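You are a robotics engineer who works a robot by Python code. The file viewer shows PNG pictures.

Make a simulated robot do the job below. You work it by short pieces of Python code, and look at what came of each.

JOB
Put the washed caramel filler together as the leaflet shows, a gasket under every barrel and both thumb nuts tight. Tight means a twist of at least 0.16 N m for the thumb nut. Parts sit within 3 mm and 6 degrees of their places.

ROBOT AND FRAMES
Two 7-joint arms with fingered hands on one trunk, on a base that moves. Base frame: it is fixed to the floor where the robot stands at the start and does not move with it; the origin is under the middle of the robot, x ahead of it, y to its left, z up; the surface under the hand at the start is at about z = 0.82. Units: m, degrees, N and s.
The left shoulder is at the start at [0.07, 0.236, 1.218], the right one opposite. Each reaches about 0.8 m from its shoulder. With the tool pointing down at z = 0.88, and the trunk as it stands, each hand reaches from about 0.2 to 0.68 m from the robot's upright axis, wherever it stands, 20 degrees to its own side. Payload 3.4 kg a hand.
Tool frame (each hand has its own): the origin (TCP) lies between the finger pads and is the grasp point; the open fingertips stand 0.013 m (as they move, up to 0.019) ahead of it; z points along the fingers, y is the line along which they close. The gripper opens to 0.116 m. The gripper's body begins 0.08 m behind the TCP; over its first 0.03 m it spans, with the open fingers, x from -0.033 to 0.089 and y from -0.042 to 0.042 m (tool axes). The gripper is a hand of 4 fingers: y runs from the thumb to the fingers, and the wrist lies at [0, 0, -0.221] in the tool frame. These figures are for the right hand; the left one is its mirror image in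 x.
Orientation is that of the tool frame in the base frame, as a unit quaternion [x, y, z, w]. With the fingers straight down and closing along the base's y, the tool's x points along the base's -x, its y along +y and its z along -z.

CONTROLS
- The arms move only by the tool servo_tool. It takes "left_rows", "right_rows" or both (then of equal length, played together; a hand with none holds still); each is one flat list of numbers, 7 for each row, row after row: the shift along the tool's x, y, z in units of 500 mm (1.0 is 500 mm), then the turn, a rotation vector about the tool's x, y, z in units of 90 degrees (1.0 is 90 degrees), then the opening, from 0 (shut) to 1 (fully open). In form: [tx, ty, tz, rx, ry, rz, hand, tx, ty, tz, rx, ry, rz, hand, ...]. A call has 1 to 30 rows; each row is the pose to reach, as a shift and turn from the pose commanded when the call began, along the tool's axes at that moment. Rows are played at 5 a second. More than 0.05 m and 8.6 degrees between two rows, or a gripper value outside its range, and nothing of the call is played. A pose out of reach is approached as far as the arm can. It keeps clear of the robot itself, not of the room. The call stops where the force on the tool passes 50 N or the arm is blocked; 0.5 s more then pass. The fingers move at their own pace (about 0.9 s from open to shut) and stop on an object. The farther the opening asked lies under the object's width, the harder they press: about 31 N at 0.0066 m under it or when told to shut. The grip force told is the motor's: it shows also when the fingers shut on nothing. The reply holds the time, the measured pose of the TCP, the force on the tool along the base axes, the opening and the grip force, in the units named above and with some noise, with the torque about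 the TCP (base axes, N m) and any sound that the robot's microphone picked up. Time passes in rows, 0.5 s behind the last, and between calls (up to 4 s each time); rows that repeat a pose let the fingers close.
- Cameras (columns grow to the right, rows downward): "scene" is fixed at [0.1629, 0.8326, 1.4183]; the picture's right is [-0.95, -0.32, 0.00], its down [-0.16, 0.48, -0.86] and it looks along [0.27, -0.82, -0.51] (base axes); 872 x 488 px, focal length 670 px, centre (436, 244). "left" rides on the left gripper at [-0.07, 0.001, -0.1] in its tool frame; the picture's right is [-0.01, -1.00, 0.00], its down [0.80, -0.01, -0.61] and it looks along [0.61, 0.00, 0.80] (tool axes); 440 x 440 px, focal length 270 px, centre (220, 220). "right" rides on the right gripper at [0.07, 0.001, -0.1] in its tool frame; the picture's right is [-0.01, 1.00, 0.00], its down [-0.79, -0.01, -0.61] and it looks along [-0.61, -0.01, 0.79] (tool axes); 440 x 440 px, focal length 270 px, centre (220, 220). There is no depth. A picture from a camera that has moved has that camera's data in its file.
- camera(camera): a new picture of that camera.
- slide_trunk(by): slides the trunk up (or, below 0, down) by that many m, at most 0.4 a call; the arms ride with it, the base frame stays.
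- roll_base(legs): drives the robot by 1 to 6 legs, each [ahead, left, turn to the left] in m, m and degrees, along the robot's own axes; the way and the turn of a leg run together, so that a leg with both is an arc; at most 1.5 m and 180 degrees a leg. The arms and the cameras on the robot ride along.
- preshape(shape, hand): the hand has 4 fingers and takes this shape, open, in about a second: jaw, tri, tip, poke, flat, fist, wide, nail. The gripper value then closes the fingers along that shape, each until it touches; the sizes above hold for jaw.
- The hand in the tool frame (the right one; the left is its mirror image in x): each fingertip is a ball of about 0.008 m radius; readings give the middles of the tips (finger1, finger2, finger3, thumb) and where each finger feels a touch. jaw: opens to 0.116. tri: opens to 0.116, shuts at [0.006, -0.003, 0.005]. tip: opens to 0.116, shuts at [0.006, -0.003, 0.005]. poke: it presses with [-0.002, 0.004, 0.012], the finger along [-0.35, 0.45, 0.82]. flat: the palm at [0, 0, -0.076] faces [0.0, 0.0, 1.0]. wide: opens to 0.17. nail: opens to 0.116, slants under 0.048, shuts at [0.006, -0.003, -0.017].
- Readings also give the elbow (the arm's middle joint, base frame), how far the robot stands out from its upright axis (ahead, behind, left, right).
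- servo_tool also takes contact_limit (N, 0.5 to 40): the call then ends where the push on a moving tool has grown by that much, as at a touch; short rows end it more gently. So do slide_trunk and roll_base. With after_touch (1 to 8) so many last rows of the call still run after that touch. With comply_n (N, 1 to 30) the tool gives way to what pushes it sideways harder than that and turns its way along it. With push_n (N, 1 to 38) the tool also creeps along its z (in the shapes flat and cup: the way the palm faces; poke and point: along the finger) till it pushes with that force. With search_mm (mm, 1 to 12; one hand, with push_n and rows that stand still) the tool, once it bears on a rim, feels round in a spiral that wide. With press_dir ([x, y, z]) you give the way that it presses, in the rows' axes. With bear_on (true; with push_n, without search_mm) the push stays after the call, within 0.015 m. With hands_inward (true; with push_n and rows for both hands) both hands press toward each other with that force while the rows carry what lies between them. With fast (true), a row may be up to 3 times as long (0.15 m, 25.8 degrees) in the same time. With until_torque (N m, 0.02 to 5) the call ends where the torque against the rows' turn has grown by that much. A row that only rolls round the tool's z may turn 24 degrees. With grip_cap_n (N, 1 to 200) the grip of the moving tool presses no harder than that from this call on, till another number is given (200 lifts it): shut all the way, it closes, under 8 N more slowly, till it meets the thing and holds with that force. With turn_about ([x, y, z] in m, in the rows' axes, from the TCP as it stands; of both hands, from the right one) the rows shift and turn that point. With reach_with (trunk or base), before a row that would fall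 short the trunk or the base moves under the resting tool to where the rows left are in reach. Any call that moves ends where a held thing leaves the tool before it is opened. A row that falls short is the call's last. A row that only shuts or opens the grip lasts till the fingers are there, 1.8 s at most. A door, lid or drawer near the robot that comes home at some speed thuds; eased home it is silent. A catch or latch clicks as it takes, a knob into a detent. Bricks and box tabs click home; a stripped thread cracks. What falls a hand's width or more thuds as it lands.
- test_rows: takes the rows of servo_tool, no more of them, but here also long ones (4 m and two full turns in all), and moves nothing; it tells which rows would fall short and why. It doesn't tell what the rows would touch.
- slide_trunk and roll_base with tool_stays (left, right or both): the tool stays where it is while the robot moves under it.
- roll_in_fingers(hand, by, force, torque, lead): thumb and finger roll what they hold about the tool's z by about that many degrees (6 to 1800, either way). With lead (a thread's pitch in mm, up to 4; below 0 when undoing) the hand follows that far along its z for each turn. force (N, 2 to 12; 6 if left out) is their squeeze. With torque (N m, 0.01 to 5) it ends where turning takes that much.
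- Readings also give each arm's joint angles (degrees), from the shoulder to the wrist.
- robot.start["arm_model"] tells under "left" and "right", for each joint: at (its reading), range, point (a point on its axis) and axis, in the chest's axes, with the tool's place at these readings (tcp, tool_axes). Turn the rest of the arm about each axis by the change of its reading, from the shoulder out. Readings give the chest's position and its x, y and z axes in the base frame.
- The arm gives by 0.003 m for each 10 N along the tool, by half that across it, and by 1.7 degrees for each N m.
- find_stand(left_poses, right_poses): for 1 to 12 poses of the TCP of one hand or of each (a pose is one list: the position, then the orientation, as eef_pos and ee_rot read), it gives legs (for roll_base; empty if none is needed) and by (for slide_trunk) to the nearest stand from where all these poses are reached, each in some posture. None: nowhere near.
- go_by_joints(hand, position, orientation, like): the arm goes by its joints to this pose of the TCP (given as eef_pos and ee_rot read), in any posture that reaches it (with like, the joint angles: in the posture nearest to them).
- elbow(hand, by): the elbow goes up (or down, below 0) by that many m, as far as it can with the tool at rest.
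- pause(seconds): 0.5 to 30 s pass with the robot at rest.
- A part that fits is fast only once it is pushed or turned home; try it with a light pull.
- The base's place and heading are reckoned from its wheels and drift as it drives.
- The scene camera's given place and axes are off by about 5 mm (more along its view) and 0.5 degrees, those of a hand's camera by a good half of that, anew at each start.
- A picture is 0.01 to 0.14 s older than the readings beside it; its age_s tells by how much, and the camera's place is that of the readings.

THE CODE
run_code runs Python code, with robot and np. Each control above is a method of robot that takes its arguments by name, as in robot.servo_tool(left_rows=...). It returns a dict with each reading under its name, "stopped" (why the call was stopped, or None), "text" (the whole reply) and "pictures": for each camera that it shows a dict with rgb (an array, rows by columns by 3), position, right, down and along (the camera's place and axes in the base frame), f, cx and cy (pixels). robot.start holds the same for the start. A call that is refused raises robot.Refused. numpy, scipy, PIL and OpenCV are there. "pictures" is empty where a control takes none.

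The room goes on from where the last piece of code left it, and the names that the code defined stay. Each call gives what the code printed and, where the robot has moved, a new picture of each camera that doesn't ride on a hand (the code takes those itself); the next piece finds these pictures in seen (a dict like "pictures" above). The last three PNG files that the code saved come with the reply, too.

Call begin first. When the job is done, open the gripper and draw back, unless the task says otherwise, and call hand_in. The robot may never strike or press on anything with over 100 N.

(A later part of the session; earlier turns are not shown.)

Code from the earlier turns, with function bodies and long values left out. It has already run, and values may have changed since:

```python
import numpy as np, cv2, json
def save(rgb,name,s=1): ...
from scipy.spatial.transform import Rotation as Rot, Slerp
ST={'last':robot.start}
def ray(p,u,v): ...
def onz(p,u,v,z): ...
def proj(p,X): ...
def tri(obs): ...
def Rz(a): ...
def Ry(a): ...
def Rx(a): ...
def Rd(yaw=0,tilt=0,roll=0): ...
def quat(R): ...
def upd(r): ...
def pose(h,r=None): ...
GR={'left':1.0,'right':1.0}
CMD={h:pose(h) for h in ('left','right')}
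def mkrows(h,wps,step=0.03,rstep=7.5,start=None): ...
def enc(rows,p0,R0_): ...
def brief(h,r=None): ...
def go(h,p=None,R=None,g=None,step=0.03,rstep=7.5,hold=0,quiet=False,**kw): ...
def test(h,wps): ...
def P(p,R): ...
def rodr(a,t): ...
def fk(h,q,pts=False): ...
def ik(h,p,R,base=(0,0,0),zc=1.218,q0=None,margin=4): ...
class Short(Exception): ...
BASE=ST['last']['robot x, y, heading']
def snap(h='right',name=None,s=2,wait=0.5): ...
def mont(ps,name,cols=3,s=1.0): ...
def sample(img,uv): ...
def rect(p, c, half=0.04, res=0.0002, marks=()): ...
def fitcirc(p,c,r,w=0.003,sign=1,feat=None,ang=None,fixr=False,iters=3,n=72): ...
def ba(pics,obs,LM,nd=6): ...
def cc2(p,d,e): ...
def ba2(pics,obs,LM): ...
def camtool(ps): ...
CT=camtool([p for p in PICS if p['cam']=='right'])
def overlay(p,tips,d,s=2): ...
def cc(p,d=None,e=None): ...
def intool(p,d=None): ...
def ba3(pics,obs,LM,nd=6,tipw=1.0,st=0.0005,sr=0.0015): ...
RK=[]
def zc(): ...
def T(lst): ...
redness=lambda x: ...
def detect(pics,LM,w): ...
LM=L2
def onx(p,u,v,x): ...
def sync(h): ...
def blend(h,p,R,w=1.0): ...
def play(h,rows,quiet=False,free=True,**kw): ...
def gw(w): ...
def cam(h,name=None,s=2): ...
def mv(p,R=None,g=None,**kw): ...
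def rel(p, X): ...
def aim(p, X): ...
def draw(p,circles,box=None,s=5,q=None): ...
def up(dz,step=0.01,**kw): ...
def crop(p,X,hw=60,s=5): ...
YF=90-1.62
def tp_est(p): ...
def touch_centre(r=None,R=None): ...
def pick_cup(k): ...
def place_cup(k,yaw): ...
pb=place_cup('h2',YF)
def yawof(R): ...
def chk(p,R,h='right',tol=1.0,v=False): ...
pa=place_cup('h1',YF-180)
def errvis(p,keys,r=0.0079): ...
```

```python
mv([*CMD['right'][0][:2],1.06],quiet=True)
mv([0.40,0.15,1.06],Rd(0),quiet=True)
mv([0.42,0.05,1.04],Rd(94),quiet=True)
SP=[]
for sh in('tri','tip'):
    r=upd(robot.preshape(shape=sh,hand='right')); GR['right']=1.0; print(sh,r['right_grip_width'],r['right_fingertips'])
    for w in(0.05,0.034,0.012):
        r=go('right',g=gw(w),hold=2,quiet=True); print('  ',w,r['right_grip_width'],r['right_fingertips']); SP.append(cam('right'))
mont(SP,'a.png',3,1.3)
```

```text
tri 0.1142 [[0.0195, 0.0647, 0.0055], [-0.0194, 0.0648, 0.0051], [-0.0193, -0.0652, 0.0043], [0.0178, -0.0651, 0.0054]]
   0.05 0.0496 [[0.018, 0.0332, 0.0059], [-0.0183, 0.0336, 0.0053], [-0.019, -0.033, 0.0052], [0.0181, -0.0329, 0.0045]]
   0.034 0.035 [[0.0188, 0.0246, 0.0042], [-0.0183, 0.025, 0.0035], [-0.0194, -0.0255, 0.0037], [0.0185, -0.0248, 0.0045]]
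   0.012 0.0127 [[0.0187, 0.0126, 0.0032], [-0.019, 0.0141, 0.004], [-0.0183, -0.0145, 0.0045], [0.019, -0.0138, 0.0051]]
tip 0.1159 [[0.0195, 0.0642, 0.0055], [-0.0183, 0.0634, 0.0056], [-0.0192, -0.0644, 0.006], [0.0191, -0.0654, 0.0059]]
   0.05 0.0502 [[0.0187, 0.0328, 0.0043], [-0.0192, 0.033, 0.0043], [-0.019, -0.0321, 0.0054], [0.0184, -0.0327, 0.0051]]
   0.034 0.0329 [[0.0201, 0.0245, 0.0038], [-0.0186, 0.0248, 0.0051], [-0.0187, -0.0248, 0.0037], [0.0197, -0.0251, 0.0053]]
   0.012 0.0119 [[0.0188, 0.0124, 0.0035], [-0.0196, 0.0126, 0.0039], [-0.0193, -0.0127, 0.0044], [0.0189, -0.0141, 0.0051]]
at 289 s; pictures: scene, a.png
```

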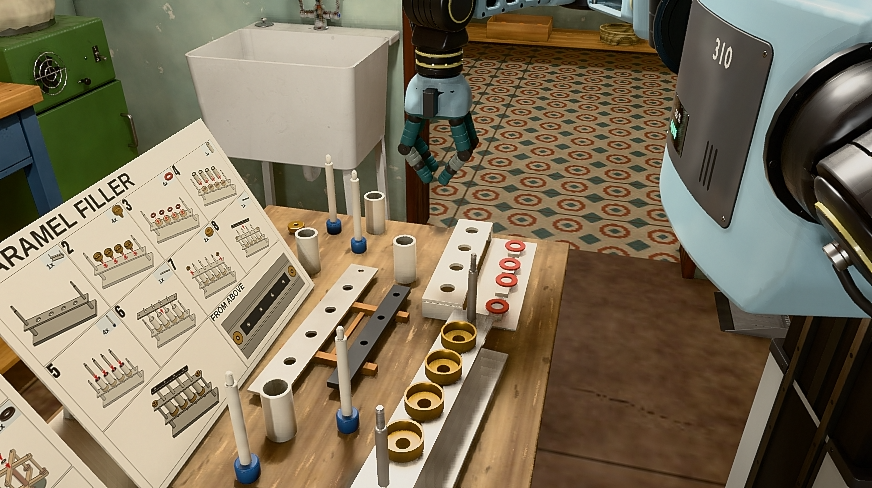

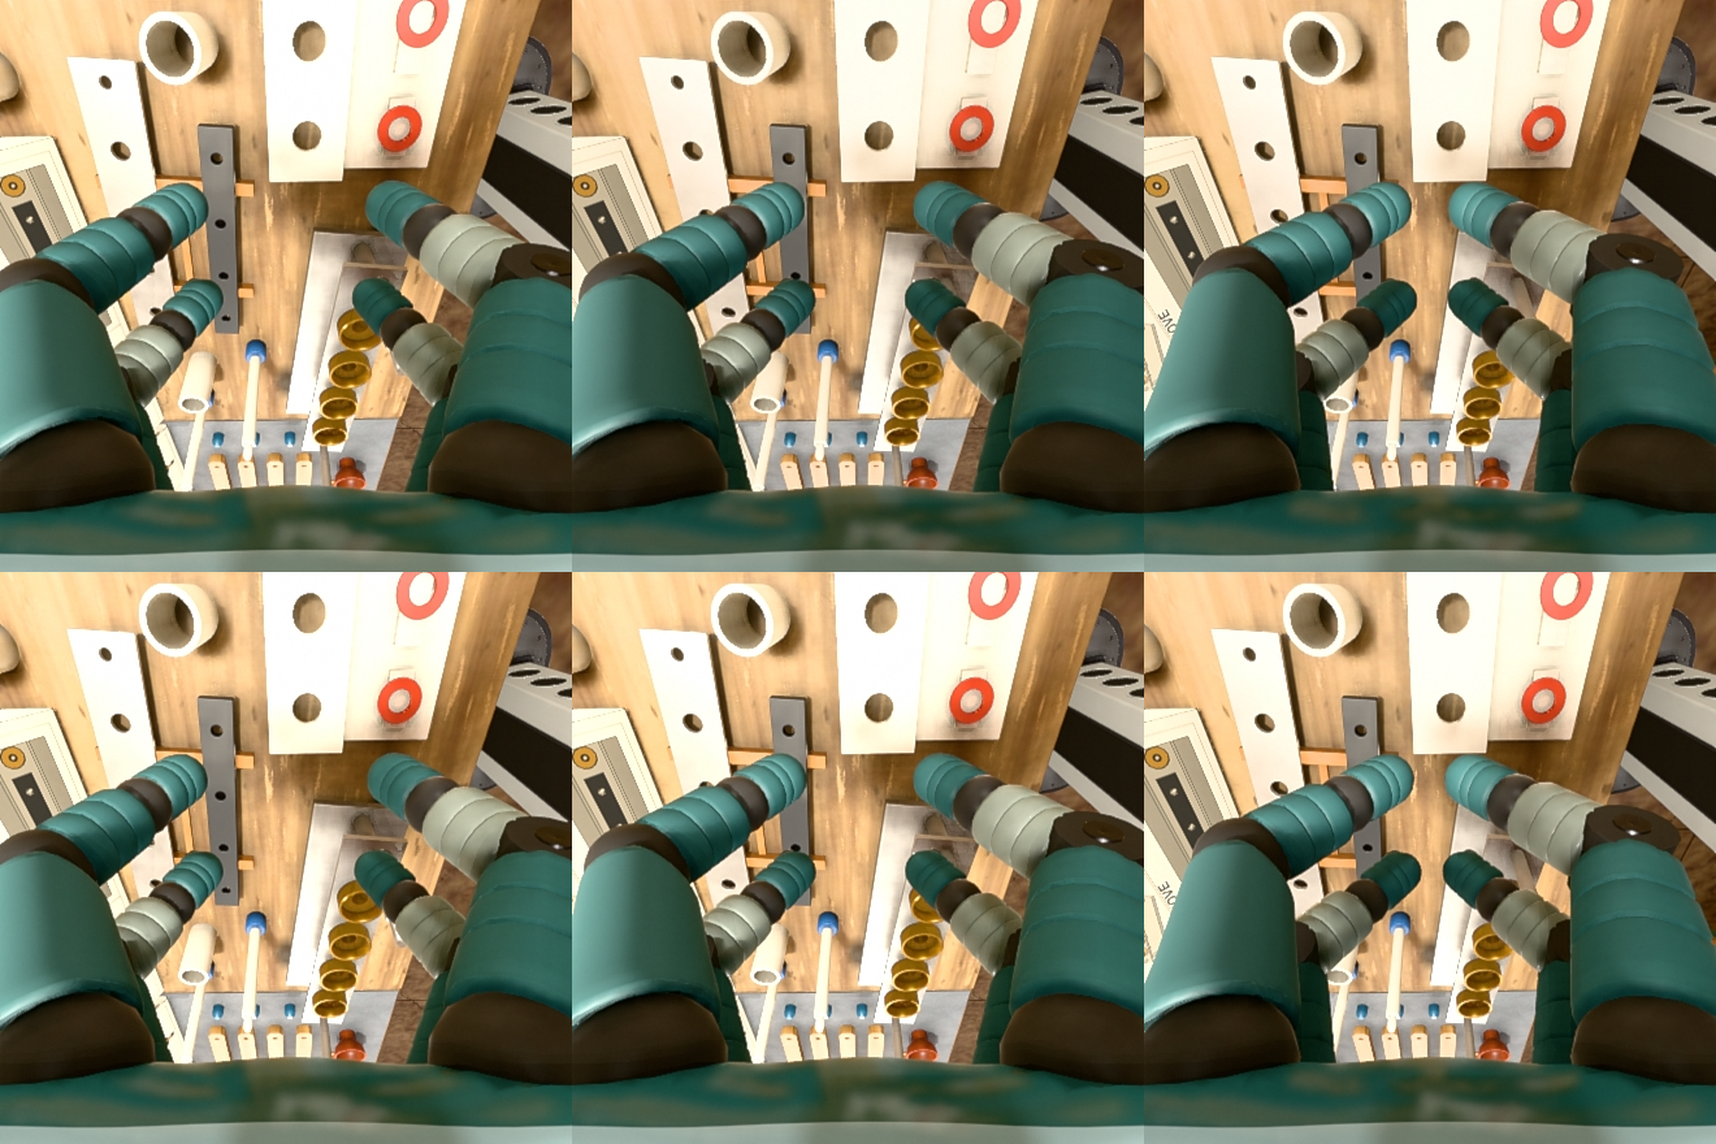

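```python
r=upd(robot.preshape(shape='jaw',hand='right')); GR['right']=1.0
go('right',g=gw(0.04),hold=2,quiet=True)
g=LM['g1']
mv([0.40,0.04,0.96],Rd(4.2),quiet=True)
for z in (0.96,0.92,0.84): print(np.round(ik('right',[g[0],g[1],z],Rd(4.2),ST['last']['robot x, y, heading'],zc())[0]))
mv([g[0],g[1]-0.03,0.91],quiet=True)
pa=snap()
mv([g[0],g[1],0.875],step=0.01,quiet=True)
pb=snap()
mont([pa,pb],'a.png',2,2)
for p in(pa,pb): print(fitcirc(p,g,0.0175,feat=redness))
```

```text
[ 115.   76. -138.  140.   78.  -72.  -16.]
[ 105.   76. -137.  140.   67.  -67.  -12.]
[ 52.  75. -98. 132.  50. -66. -12.]
ik [0.325 0.02  0.91 ] [ 109.   87. -144.  141.   62.  -69.  -20.] 6.3
Traceback (most recent call last):
  File "code51", line 7, in <module>
    mv([g[0],g[1]-0.03,0.91],quiet=True)
    ~~^^^^^^^^^^^^^^^^^^^^^^^^^^^^^^^^^^
  File "code38", line 44, in mv
    chk(p,R_); return go('right',p,R,g,**kw)
    ~~~^^^^^^
  File "code48", line 7, in chk
    if e>tol: raise Short('ik')
              ^^^^^^^^^^^^^^^^^
Short: ik
at 295 s; pictures: scene
```

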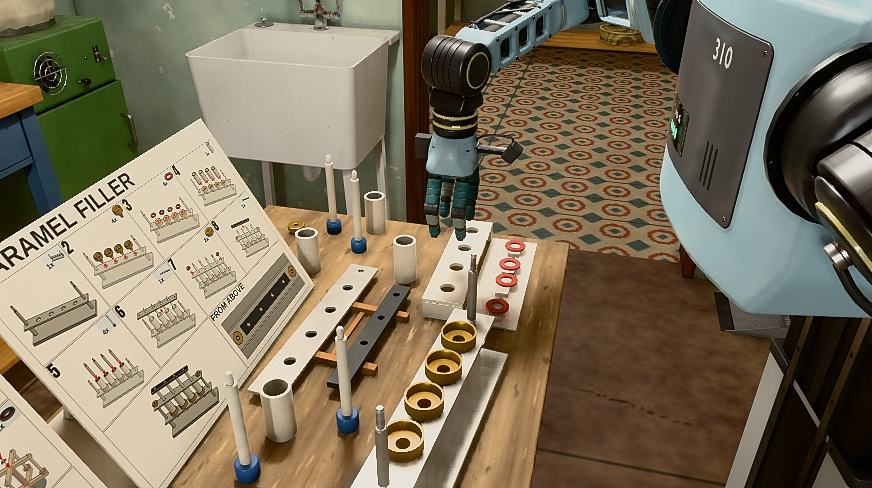

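```python
print(ST['last']['right_joint angles'],zc())
for base,z_ in [(BASE,1.27),(BASE,1.35),((-0.06,0.224,15.4),1.27),((-0.06,0.224,15.4),1.30)]:
    print(base,z_)
    for p,y in [([0.3255,0.05,0.84],4),([0.3255,0.05,0.90],4),([0.3286,-0.022,0.90],4),([0.3387,-0.129,0.90],4),([0.40,0.05,1.04],45),([0.3414,0.394,0.92],88),([0.3414,0.394,1.04],88)]:
        q,e=ik('right',p,Rd(y),base,z_,q0=[80,60,-95,120,75,-80,-30-y],margin=2); print('  ',p,np.round(q),round(e,1))
```

```text
[68.0, 81.3, -85.2, 133.6, 75.4, -80.0, -25.6] 1.265
[0.0004, 0.2237, 15.4] 1.27
   [0.3255, 0.05, 0.84] [  61.   74. -108.  132.   50.  -64.  -10.] 0.0
   [0.3255, 0.05, 0.9] [  68.   80. -105.  141.   58.  -71.  -12.] 0.0
   [0.3286, -0.022, 0.9] [  69.   97. -107.  140.   60.  -65.  -29.] 0.0
   [0.3387, -0.129, 0.9] [  69.  113. -107.  131.   71.  -58.  -56.] 0.0
   [0.4, 0.05, 1.04] [ 87.  81. -89. 135.  88. -89. -65.] 0.0
   [0.3414, 0.394, 0.92] [ 71.   3. -94.  88.  72. -84. -76.] 0.0
   [0.3414, 0.394, 1.04] [ 86.   4. -88.  94.  86. -92. -73.] 0.0
[0.0004, 0.2237, 15.4] 1.35
   [0.3255, 0.05, 0.84] [  51.   64. -108.  117.   43.  -55.   -7.] 0.0
   [0.3255, 0.05, 0.9] [  58.   72. -109.  128.   48.  -61.   -9.] 0.0
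   [0.3286, -0.022, 0.9] [  61.   85. -112.  128.   50.  -54.  -22.] 0.0
   [0.3387, -0.129, 0.9] [  63.   99. -115.  119.   63.  -44.  -48.] 0.0
   [0.4, 0.05, 1.04] [ 78.  79. -96. 132.  76. -78. -65.] 0.0
   [0.3414, 0.394, 0.92] [  64.    1. -100.   78.   66.  -76.  -80.] 0.0
   [0.3414, 0.394, 1.04] [ 76.   4. -92.  91.  76. -87. -75.] 0.0
(-0.06, 0.224, 15.4) 1.27
   [0.3255, 0.05, 0.84] [  65.   70. -105.  121.   60.  -63.  -19.] 0.0
   [0.3255, 0.05, 0.9] [  71.   76. -102.  129.   66.  -70.  -21.] 0.0
   [0.3286, -0.022, 0.9] [  72.   89. -103.  129.   69.  -66.  -35.] 0.0
   [0.3387, -0.129, 0.9] [  72.  103. -104.  120.   77.  -61.  -59.] 0.0
   [0.4, 0.05, 1.04] [ 87.  74. -89. 121.  89. -89. -73.] 0.0
   [0.3414, 0.394, 0.92] [ 73.   4. -93.  77.  75. -82. -87.] 0.0
   [0.3414, 0.394, 1.04] [ 86.   5. -88.  83.  86. -92. -84.] 0.0
(-0.06, 0.224, 15.4) 1.3
   [0.3255, 0.05, 0.84] [  61.   67. -106.  117.   57.  -59.  -18.] 0.0
   [0.3255, 0.05, 0.9] [  68.   73. -104.  126.   63.  -67.  -20.] 0.0
   [0.3286, -0.022, 0.9] [  69.   86. -106.  125.   66.  -62.  -33.] 0.0
   [0.3387, -0.129, 0.9] [  70.   99. -107.  116.   75.  -56.  -57.] 0.0
   [0.4, 0.05, 1.04] [ 84.  74. -91. 121.  85. -85. -73.] 0.0
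   [0.3414, 0.394, 0.92] [ 70.   3. -95.  74.  72. -80. -88.] 0.0
   [0.3414, 0.394, 1.04] [ 83.   5. -89.  83.  83. -89. -85.] 0.0
at 295 s; pictures: none, as the robot has not moved
```

```python
def trunk(by):
    r=upd(robot.slide_trunk(by=by)); sync('right'); sync('left'); brief('right'); print(r['chest position'],r['stopped'])
trunk(0.08)
mv([0.39,0.04,0.97],Rd(4.2),quiet=True)
mv([g[0]+0.01,g[1],0.92],quiet=True)
pa=snap()
mv([g[0],g[1],0.875],step=0.01,quiet=True)
pb=snap()
mont([pa,pb],'a.png',2,2)
for p in(pa,pb): print(fitcirc(p,g,0.0175,feat=redness))
print(ST['last']['right_joint angles'])
```

```text
r t=297 p=[0.4005 0.0407 1.0402] yaw=4.4 z=[ 0.006  0.    -1.   ] F=[0.4, 0.4, 0.3] M=[0.0, -0.03, 0.0] w=0.039 f=0.1 stop=None
[0.0019, 0.2245, 1.3443] None
{'c': array([0.3261, 0.0508, 0.8353]), 'r': np.float64(0.01764647441666818), 'uv': array([222.2938, 120.0931]), 'inl': 0.9861111111111112}
{'c': array([0.326 , 0.0499, 0.8353]), 'r': np.float64(0.017907667589242015), 'uv': array([221.9971, 163.8904]), 'inl': 0.8888888888888888}
[46.7, 69.9, -99.0, 125.1, 44.8, -61.7, -10.6]
at 301 s; pictures: scene, a.png
```

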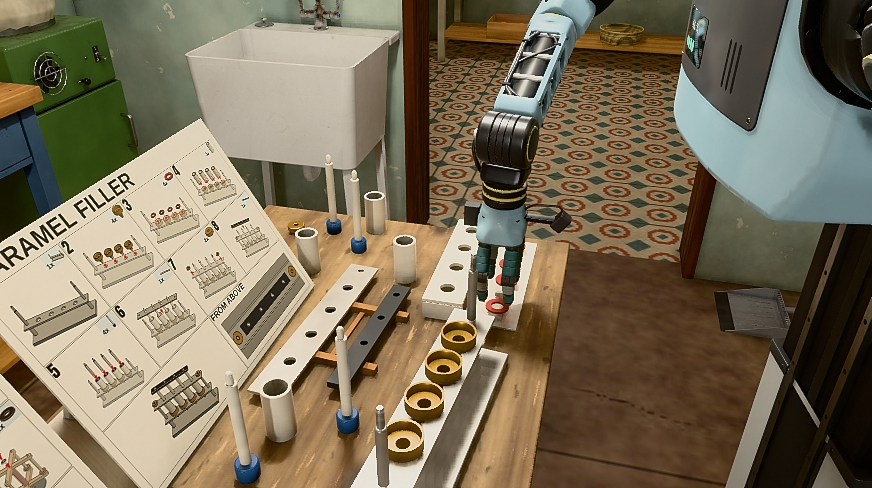

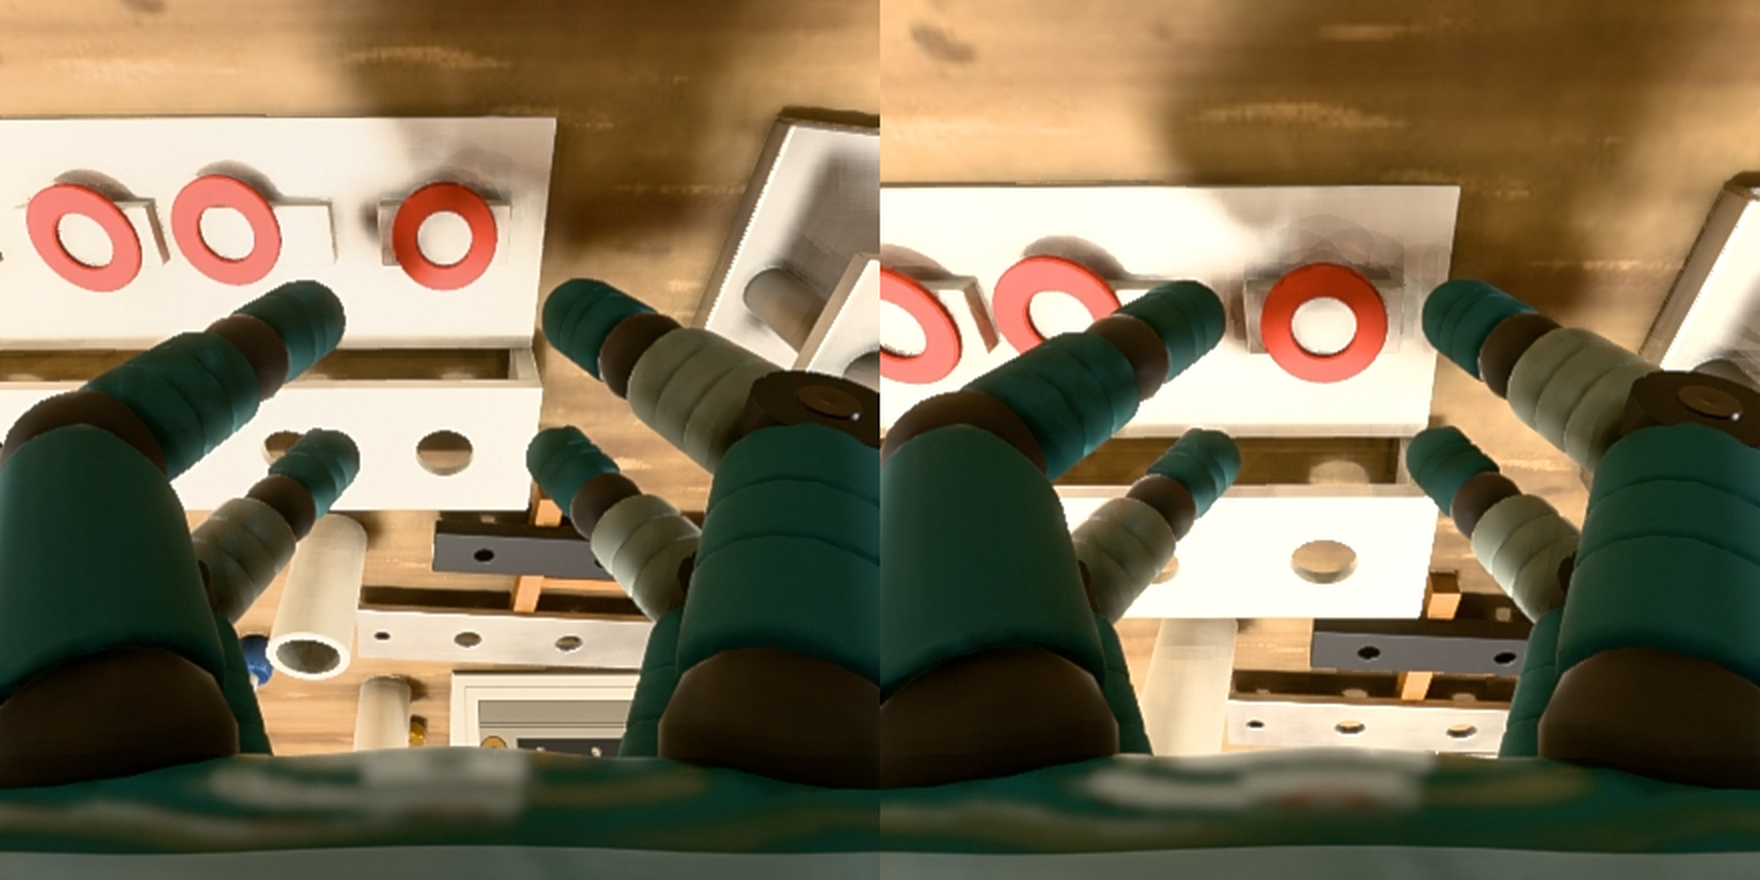

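```python
f=fitcirc(pb,g,0.0175,feat=redness); c=f['c']
im1=draw(pb,[([c[0],c[1],0.837],0.0175),([c[0],c[1],0.834],0.0175),([c[0],c[1],0.837],0.009),([c[0],c[1],0.834],0.009)],box=(170,115,280,205),s=10)
save(im1,'a.png')
im=rect(RK[3],[0.332,-0.04,0.834],(0.03,0.12),0.00015)
im2=rect(pa,[0.332,-0.04,0.834],(0.03,0.12),0.00015)
save(np.vstack([im,im2]),'b.png')
```

```text
at 301 s; pictures: a.png, b.png
```

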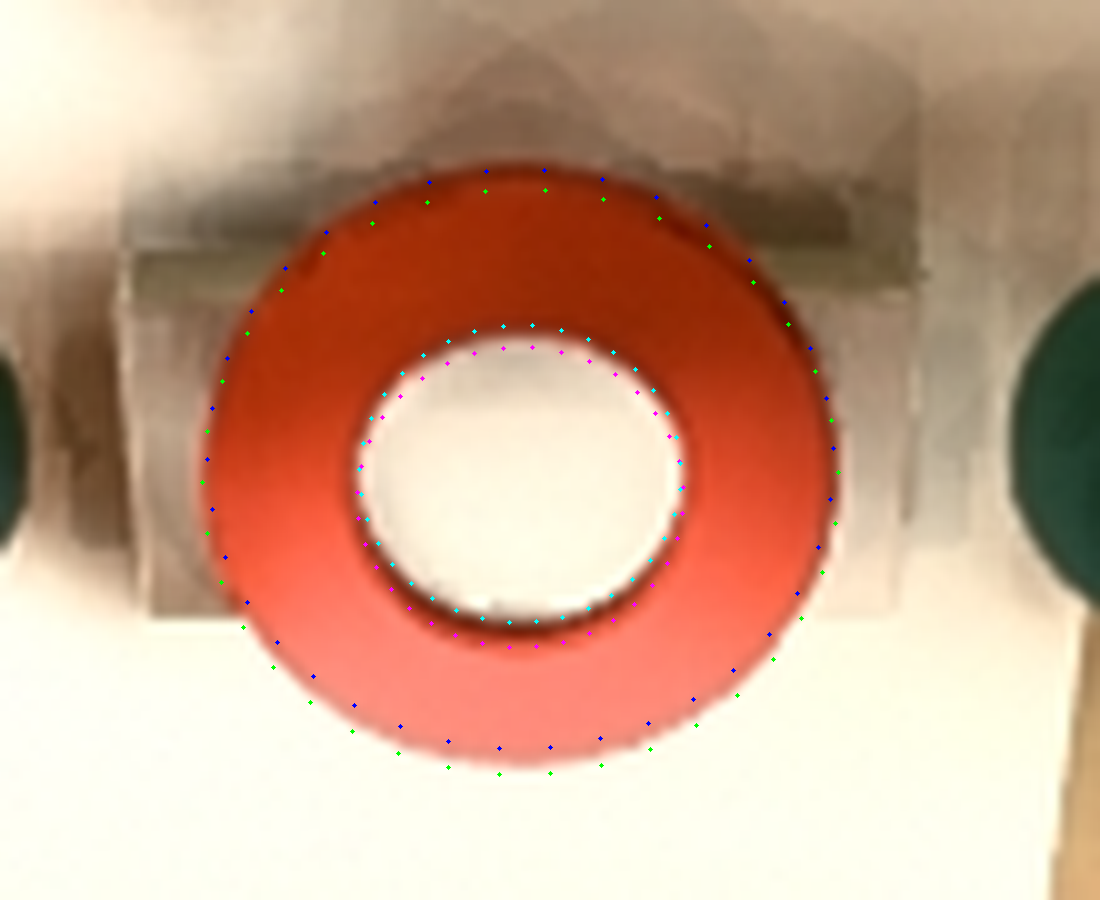

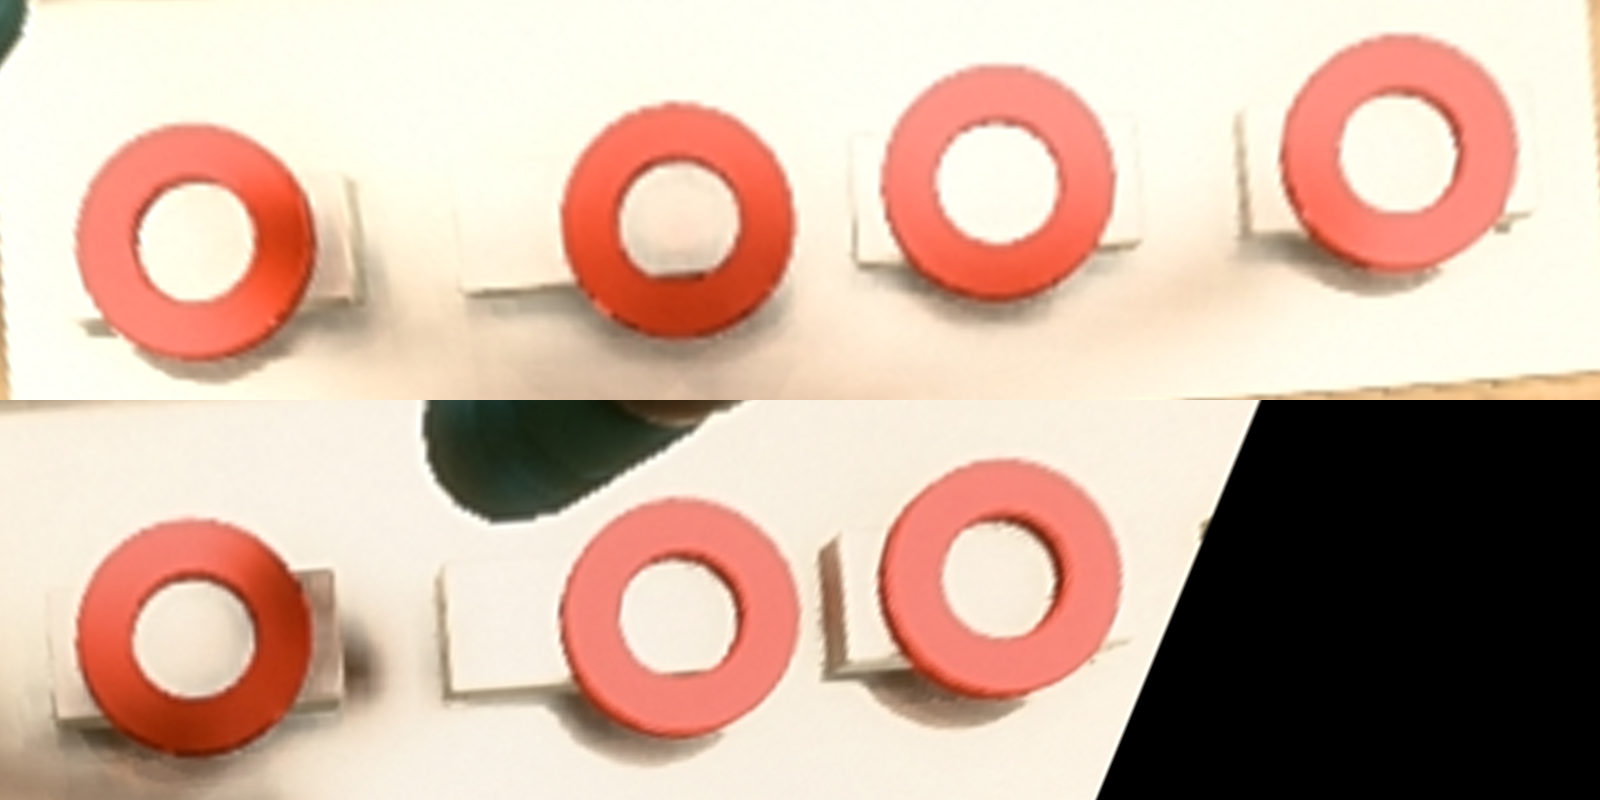

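```python
t=aim(pb,f['c']); print(t-g)
go('right',g=gw(0.031),hold=1,quiet=True)
r=mv([t[0],t[1],0.850],step=0.005,quiet=True)
r=mv([t[0],t[1],0.841],step=0.002,contact_limit=2.5); assert not r['stopped']
pa=snap()
r=go('right',g=0.0,hold=3,grip_cap_n=6)
print(r['right_fingertips'],r.get('right_touch'))
pb=snap(); mont([pa,pb],'a.png',2,2)
```

```text
[ 0.0005  0.0001 -0.0002]
r t=305 p=[0.3258 0.0518 0.8396] yaw=4.4 z=[-0.002 -0.004 -1.   ] F=[0.5, 0.1, 0.6] M=[-0.01, 0.01, -0.01] w=0.0298 f=0.2 stop=None
r t=308 p=[0.3259 0.0516 0.8395] yaw=4.4 z=[-0.002 -0.004 -1.   ] F=[0.2, 0.2, -0.3] M=[0.01, 0.01, -0.01] w=0.009 f=6.1 stop=None
[[0.0193, 0.0135, 0.0033], [-0.0191, 0.0142, 0.0039], [-0.0191, -0.0129, 0.004], [0.0186, -0.0108, 0.0039]] [[0.0138, 0.01, 0.0044], [-0.0145, 0.0104, 0.0042], [-0.0152, -0.0097, 0.0035], [0.0143, -0.0074, 0.0053]]
at 308 s; pictures: scene, a.png
```

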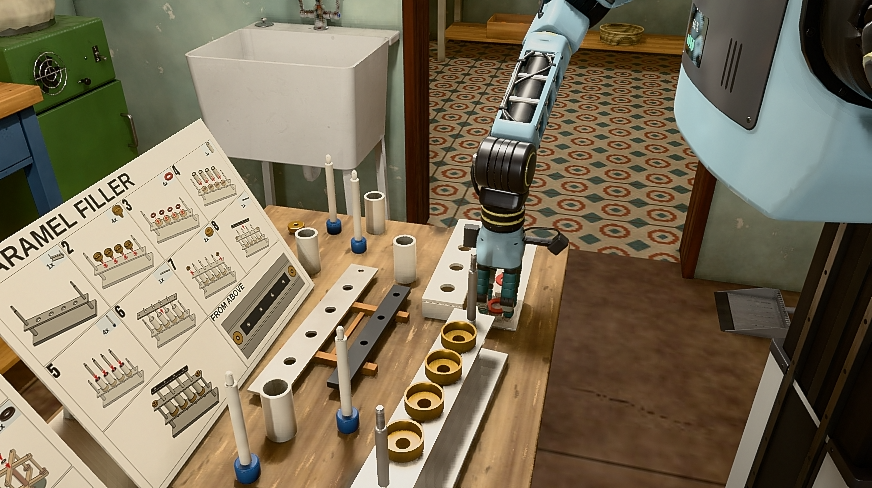

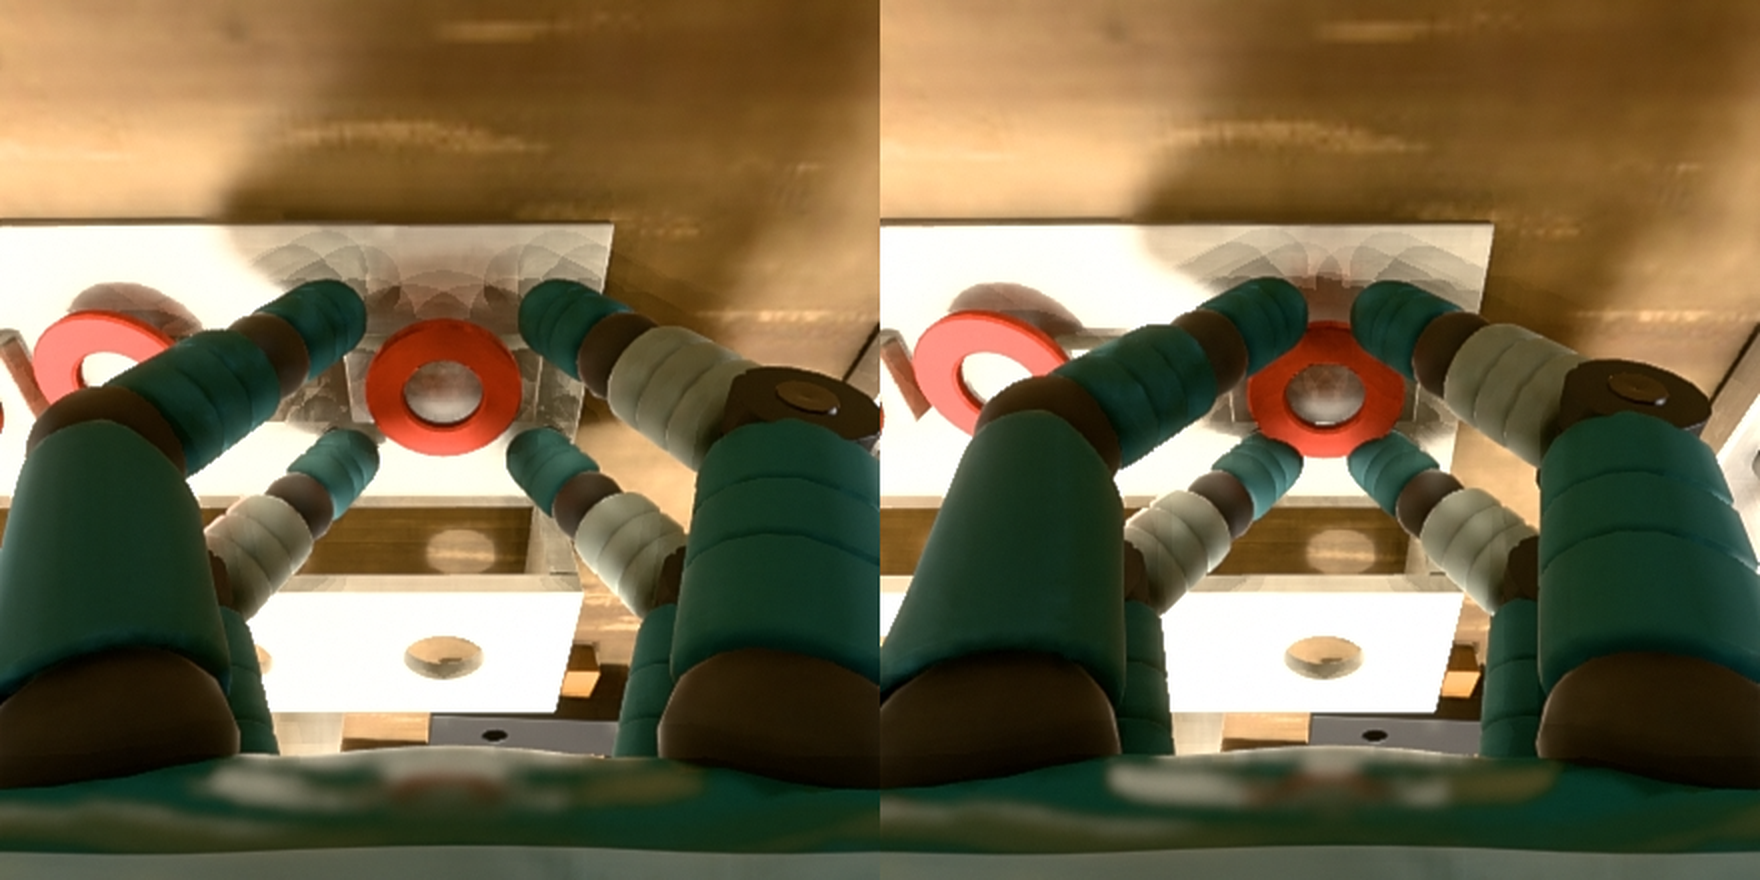

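```python
def held_circle(p,z,r,feat=None,c0=(0,0),**kw):
    # circle in the tool frame at depth z
    q=dict(p); q['est']=(np.zeros(3),np.eye(3)); q['e']=None
    return fitcirc(q,[c0[0],c0[1],z],r,feat=feat,**kw)
def gasket_in_hand(p):
    f=held_circle(p,0.0047,0.0093,feat=lambda x:-redness(x)); return f
print(gasket_in_hand(pb))
up(0.02,0.004); pa=snap(); print(gasket_in_hand(pa),touch_centre())
mv([g[0]+0.01,g[1],0.92],step=0.02,quiet=True)
mv([0.39,0.05,1.04],step=0.02,quiet=True)
k=LM['k4']
mv([0.37,0.22,1.04],Rd(YF),step=0.02,quiet=True)
mv([k[0],k[1],1.04],step=0.02,quiet=True)
mv([k[0],k[1],0.99],step=0.015)
pb=snap(); print(gasket_in_hand(pb),touch_centre()); f=fitcirc(pb,k,0.0078); print(f,aim(pb,f['c'])-k)
mont([pa,pb],'a.png',2,2)
```

```text
{'c': array([-0.0005,  0.0005,  0.0047]), 'r': np.float64(0.008742006110800445), 'uv': array([222.8806, 198.3988]), 'inl': 1.0}
r t=310 p=[0.325  0.0494 0.8592] yaw=4.4 z=[-0.002 -0.004 -1.   ] F=[-0.1, 1.7, -0.1] M=[-0.01, 0.03, 0.01] w=0.009 f=6.0 stop=None
{'c': array([0.    , 0.0005, 0.0047]), 'r': np.float64(0.008498578765006534), 'uv': array([222.9389, 197.5331]), 'inl': 0.8611111111111112} (4, array([0.0002, 0.0011, 0.0043]))
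r t=321 p=[0.3429 0.3931 0.992 ] yaw=87.9 z=[-0.001  0.001 -1.   ] F=[-0.3, -0.7, 0.0] M=[-0.01, 0.02, 0.0] w=0.0093 f=6.2 stop=None
{'c': array([-0.0003,  0.    ,  0.0047]), 'r': np.float64(0.008574645266814122), 'uv': array([221.8304, 198.181 ]), 'inl': 0.9166666666666666} (4, array([0.0004, 0.0006, 0.0037]))
{'c': array([0.3408, 0.3944, 0.895 ]), 'r': np.float64(0.007859386635882044), 'uv': array([222.7951, 129.5283]), 'inl': 1.0} [-0.0013  0.0005 -0.0008]
at 322 s; pictures: scene, a.png
```

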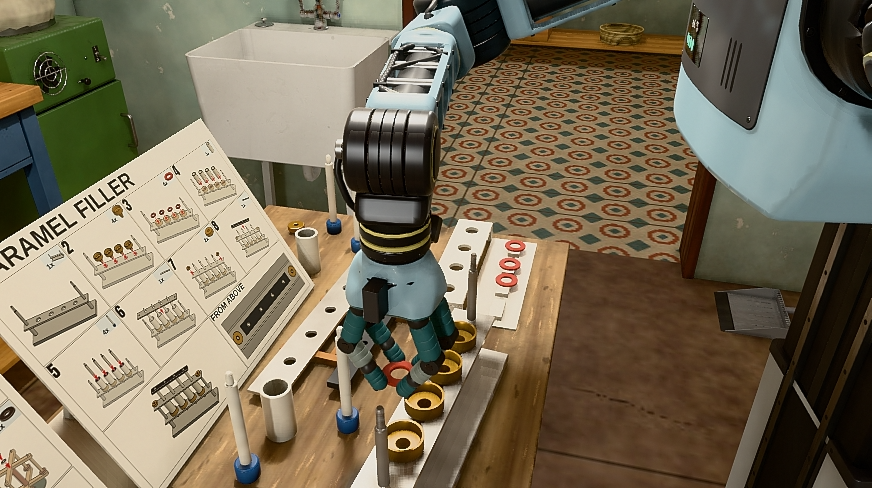

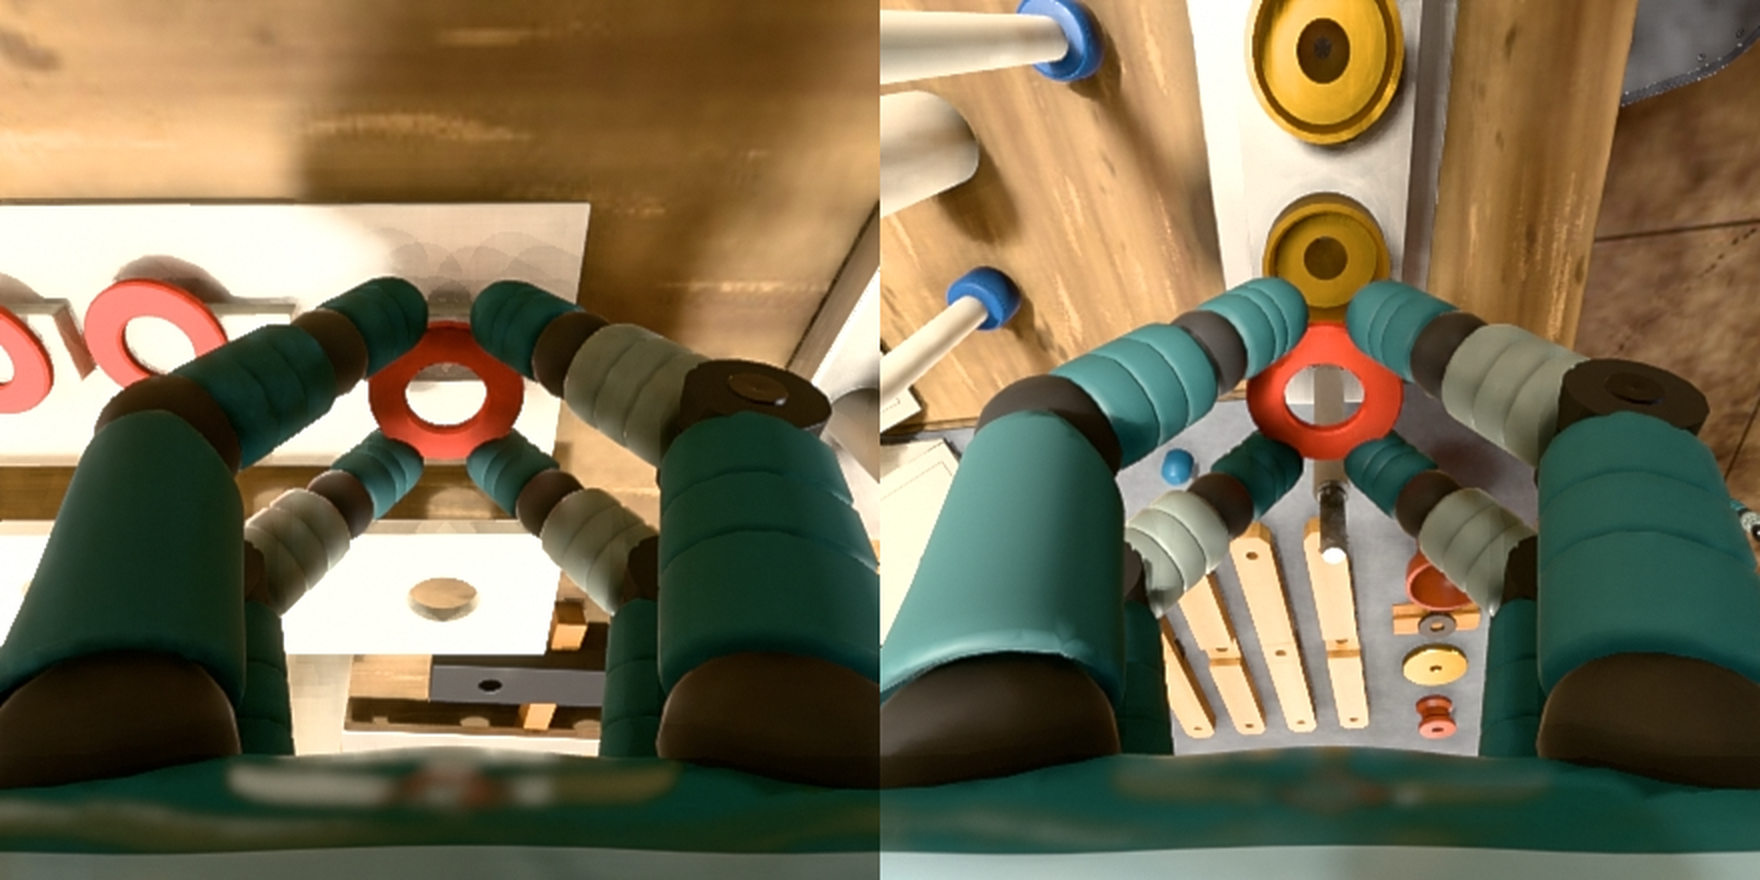

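```python
def see(p,k,r=0.0078,**kw):
    f=fitcirc(p,LM[k] if isinstance(k,str) else k,r,**kw)
    return (aim(p,f['c']),f['inl']) if f else (None,0)
tk,_=see(pb,'k4'); tn,i=see(pb,'k3'); dk=tk-tn; print(dk,i)
mv([tk[0],tk[1],0.935],step=0.01,quiet=True)
r=mv([tk[0],tk[1],0.9215],step=0.003,contact_limit=2.5)
p=snap(); tn2,i=see(p,'k3'); gi=gasket_in_hand(p)['c']; off=CMD['right'][1]@np.r_[gi[:2],0]
t=tn2+dk-off; print('corr',t-CMD['right'][0],i,gi)
save(p['rgb'],'a.png',2)
```

```text
[0.0015 0.0607 0.    ] 1.0
r t=325 p=[0.3432 0.395  0.9244] yaw=87.9 z=[-0.001  0.001 -1.   ] F=[0.1, -0.1, 0.4] M=[0.02, 0.0, 0.01] w=0.0101 f=5.8 stop=None
corr [-0.0001 -0.0016 -0.0288] 0.8611111111111112 [-0.0009  0.0002  0.0047]
at 326 s; pictures: scene, a.png
```

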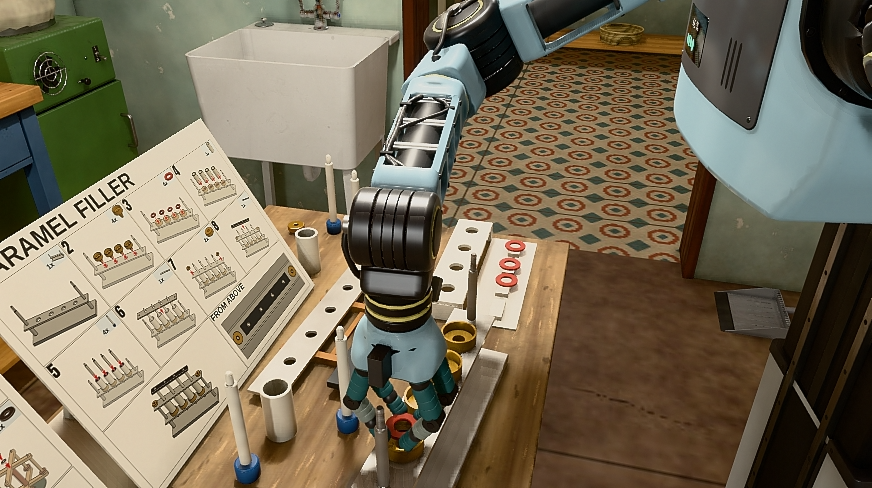

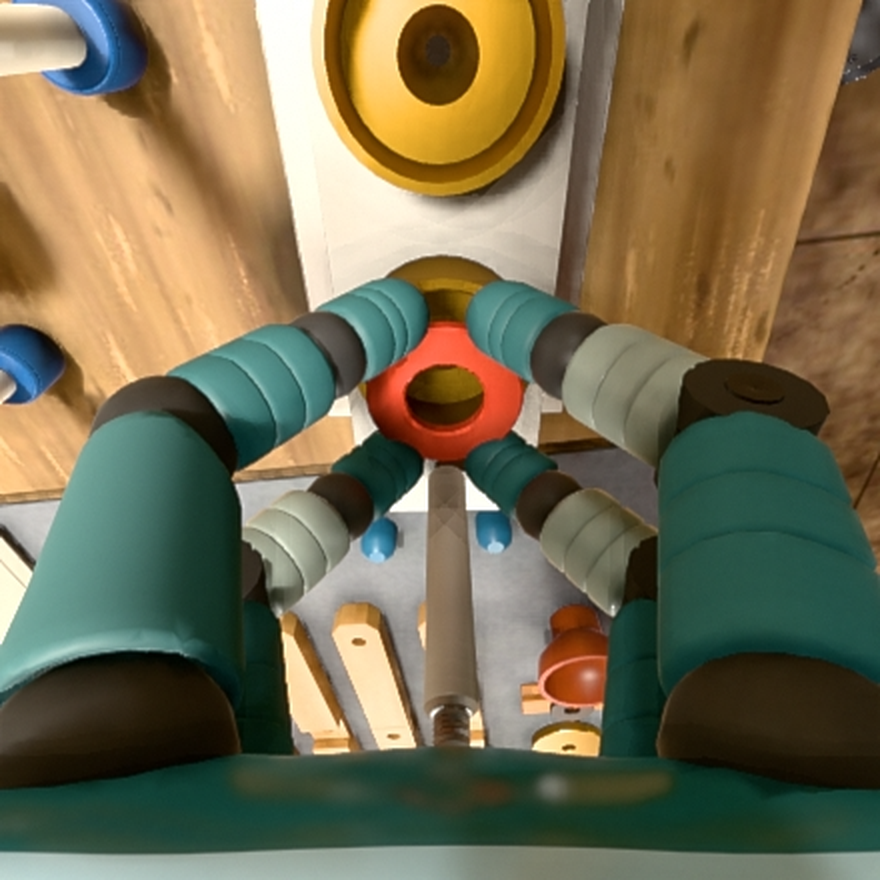

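```python
t=tn2+dk
r=mv([t[0],t[1],CMD['right'][0][2]-0.003],step=0.001,contact_limit=2)
print(touch_centre())
r=go('right',g=gw(0.032),hold=2)
up(0.05,0.012,quiet=True); p=snap('right','a.png')
```

```text
r t=327 p=[0.342  0.3938 0.9193] yaw=87.9 z=[-0.001  0.001 -1.   ] F=[0.2, -0.9, 0.2] M=[0.01, 0.03, 0.03] w=0.0104 f=6.1 stop=None
(4, array([0.0004, 0.0006, 0.0043]))
r t=329 p=[0.3421 0.3938 0.9193] yaw=87.9 z=[-0.001  0.001 -1.   ] F=[0.2, -0.2, -0.1] M=[-0.02, 0.0, -0.01] w=0.035 f=0.0 stop=None
at 331 s; pictures: scene, a.png
```

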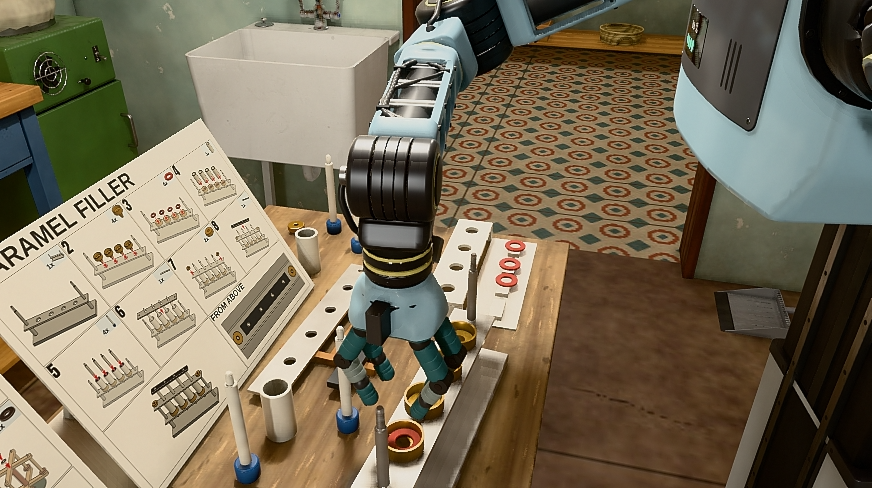

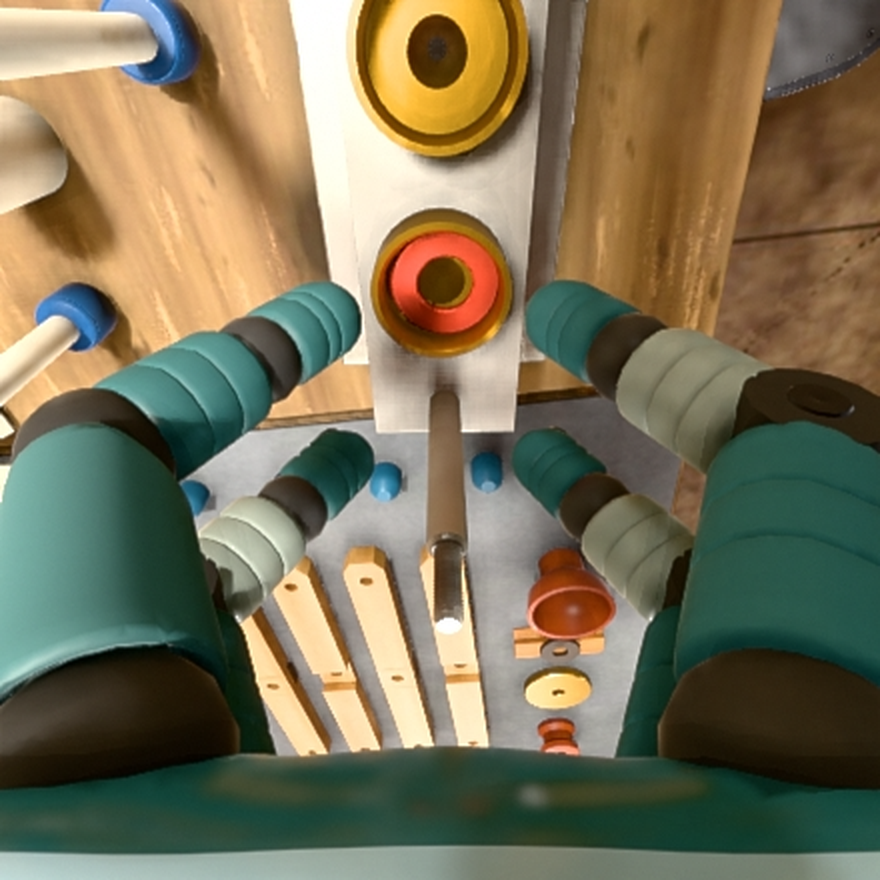

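```python
def pick_gasket(k,dx=0,dz=0):
    g=LM[k]; c=CMD['right'][0]
    mv([c[0],c[1],1.04],g=gw(0.031),quiet=True)
    if c[1]>0.1: mv([0.38,0.20,1.04],Rd(20),quiet=True)
    mv([0.39,min(g[1],0.05),1.03],Rd(4.2),quiet=True)
    mv([g[0]+0.01,g[1],0.92],quiet=True)
    mv([g[0],g[1],0.885],step=0.01,quiet=True)
    p=snap(); f=fitcirc(p,g,0.0177,feat=redness); t=aim(p,f['c']); print('gasket',t-g,f['inl'],t[2]-g[2]); assert np.linalg.norm((t-g)[:2])<0.004
    mv([t[0]+dx,t[1],0.850],step=0.007,quiet=True)
    r=mv([t[0]+dx,t[1],0.8405+dz+(t[2]-g[2])*0.7],step=0.002,contact_limit=2.5)
    pa=snap()
    r=go('right',g=0.0,hold=3,grip_cap_n=6); print(r.get('right_touch')); n,m=touch_centre(); assert n==4
    up(0.02,0.004,quiet=True); pb=snap(); print(gasket_in_hand(pb)['c'],touch_centre()); assert touch_centre()[0]==4
    mv([g[0]+0.01,g[1],0.92],step=0.02,quiet=True)
    mv([0.39,g[1],1.04],step=0.02,quiet=True)
    return pa,pb
def place_gasket(k,nb,yaw,nbg=False):
    K=LM[k]
    mv([0.37,0.22,1.04],Rd(yaw),step=0.02,quiet=True)
    mv([K[0],K[1],1.04],step=0.02,quiet=True)
    mv([K[0],K[1],0.99],step=0.015,quiet=True)
    def nbsee(p):
        if nbg: return see(p,LM[nb]+[0,0,0.003],0.0095,feat=lambda x:-redness(x))
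        return see(p,nb)
    pb=snap(); tk,i0=see(pb,k); tn,i=nbsee(pb); dk=tk-tn; print('cup',tk-K,i0,dk,i); assert i0>0.6 and touch_centre()[0]==4
    mv([tk[0],tk[1],0.935],step=0.01,quiet=True)
    r=mv([tk[0],tk[1],0.9235],step=0.003,contact_limit=2.5,quiet=True)
    p=snap(); tn2,i2=nbsee(p); t=tn2+dk if min(i,i2)>0.6 else tk
    gi=gasket_in_hand(p)['c']; t=t-CMD['right'][1]@np.array([0,gi[1],0]); print('corr',t-CMD['right'][0],i2,gi); assert np.linalg.norm((t-CMD['right'][0])[:2])<0.0035
    r=mv([t[0],t[1],CMD['right'][0][2]-p['est'][0][2]+0.9200],step=0.001,contact_limit=2)
    r=go('right',g=gw(0.032),hold=2,quiet=True)
    up(0.05,0.012,quiet=True); return p,snap()
A=pick_gasket('g2',dx=0.0007,dz=0.0005)
B=place_gasket('k3','k2',YF)
mont(list(A+B),'a.png',2,1.5)
```

```text
gasket [ 0.0003 -0.0011  0.    ] 0.9305555555555556 2.3054281117484976e-05
r t=345 p=[ 0.3297 -0.0237  0.8408] yaw=4.0 z=[ 0.002  0.004 -1.   ] F=[0.6, 0.5, 0.8] M=[0.02, 0.0, -0.01] w=0.031 f=0.0 stop=None
r t=347 p=[ 0.33   -0.0238  0.8406] yaw=4.0 z=[ 0.002  0.004 -1.   ] F=[0.3, -0.1, 0.5] M=[-0.05, 0.01, 0.02] w=0.0101 f=6.1 stop=None
[[0.0137, 0.0088, 0.0037], [-0.0133, 0.01, 0.0043], [-0.014, -0.01, 0.0039], [0.0139, -0.0072, 0.0038]]
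[ 0.0003 -0.0001  0.0047] (4, array([ 0.    , -0.0001,  0.0038]))
cup [ 0.0001 -0.0019  0.0002] 1.0 [0.0027 0.0601 0.    ] 1.0
corr [ 0.0001  0.0008 -0.0284] 1.0 [0.0001 0.     0.0047]
r t=365 p=[0.3391 0.3333 0.9205] yaw=88.2 z=[-0.003 -0.003 -1.   ] F=[-0.1, 0.0, 0.0] M=[0.02, -0.01, -0.02] w=0.0112 f=5.9 stop=None
at 369 s; pictures: scene, a.png
```

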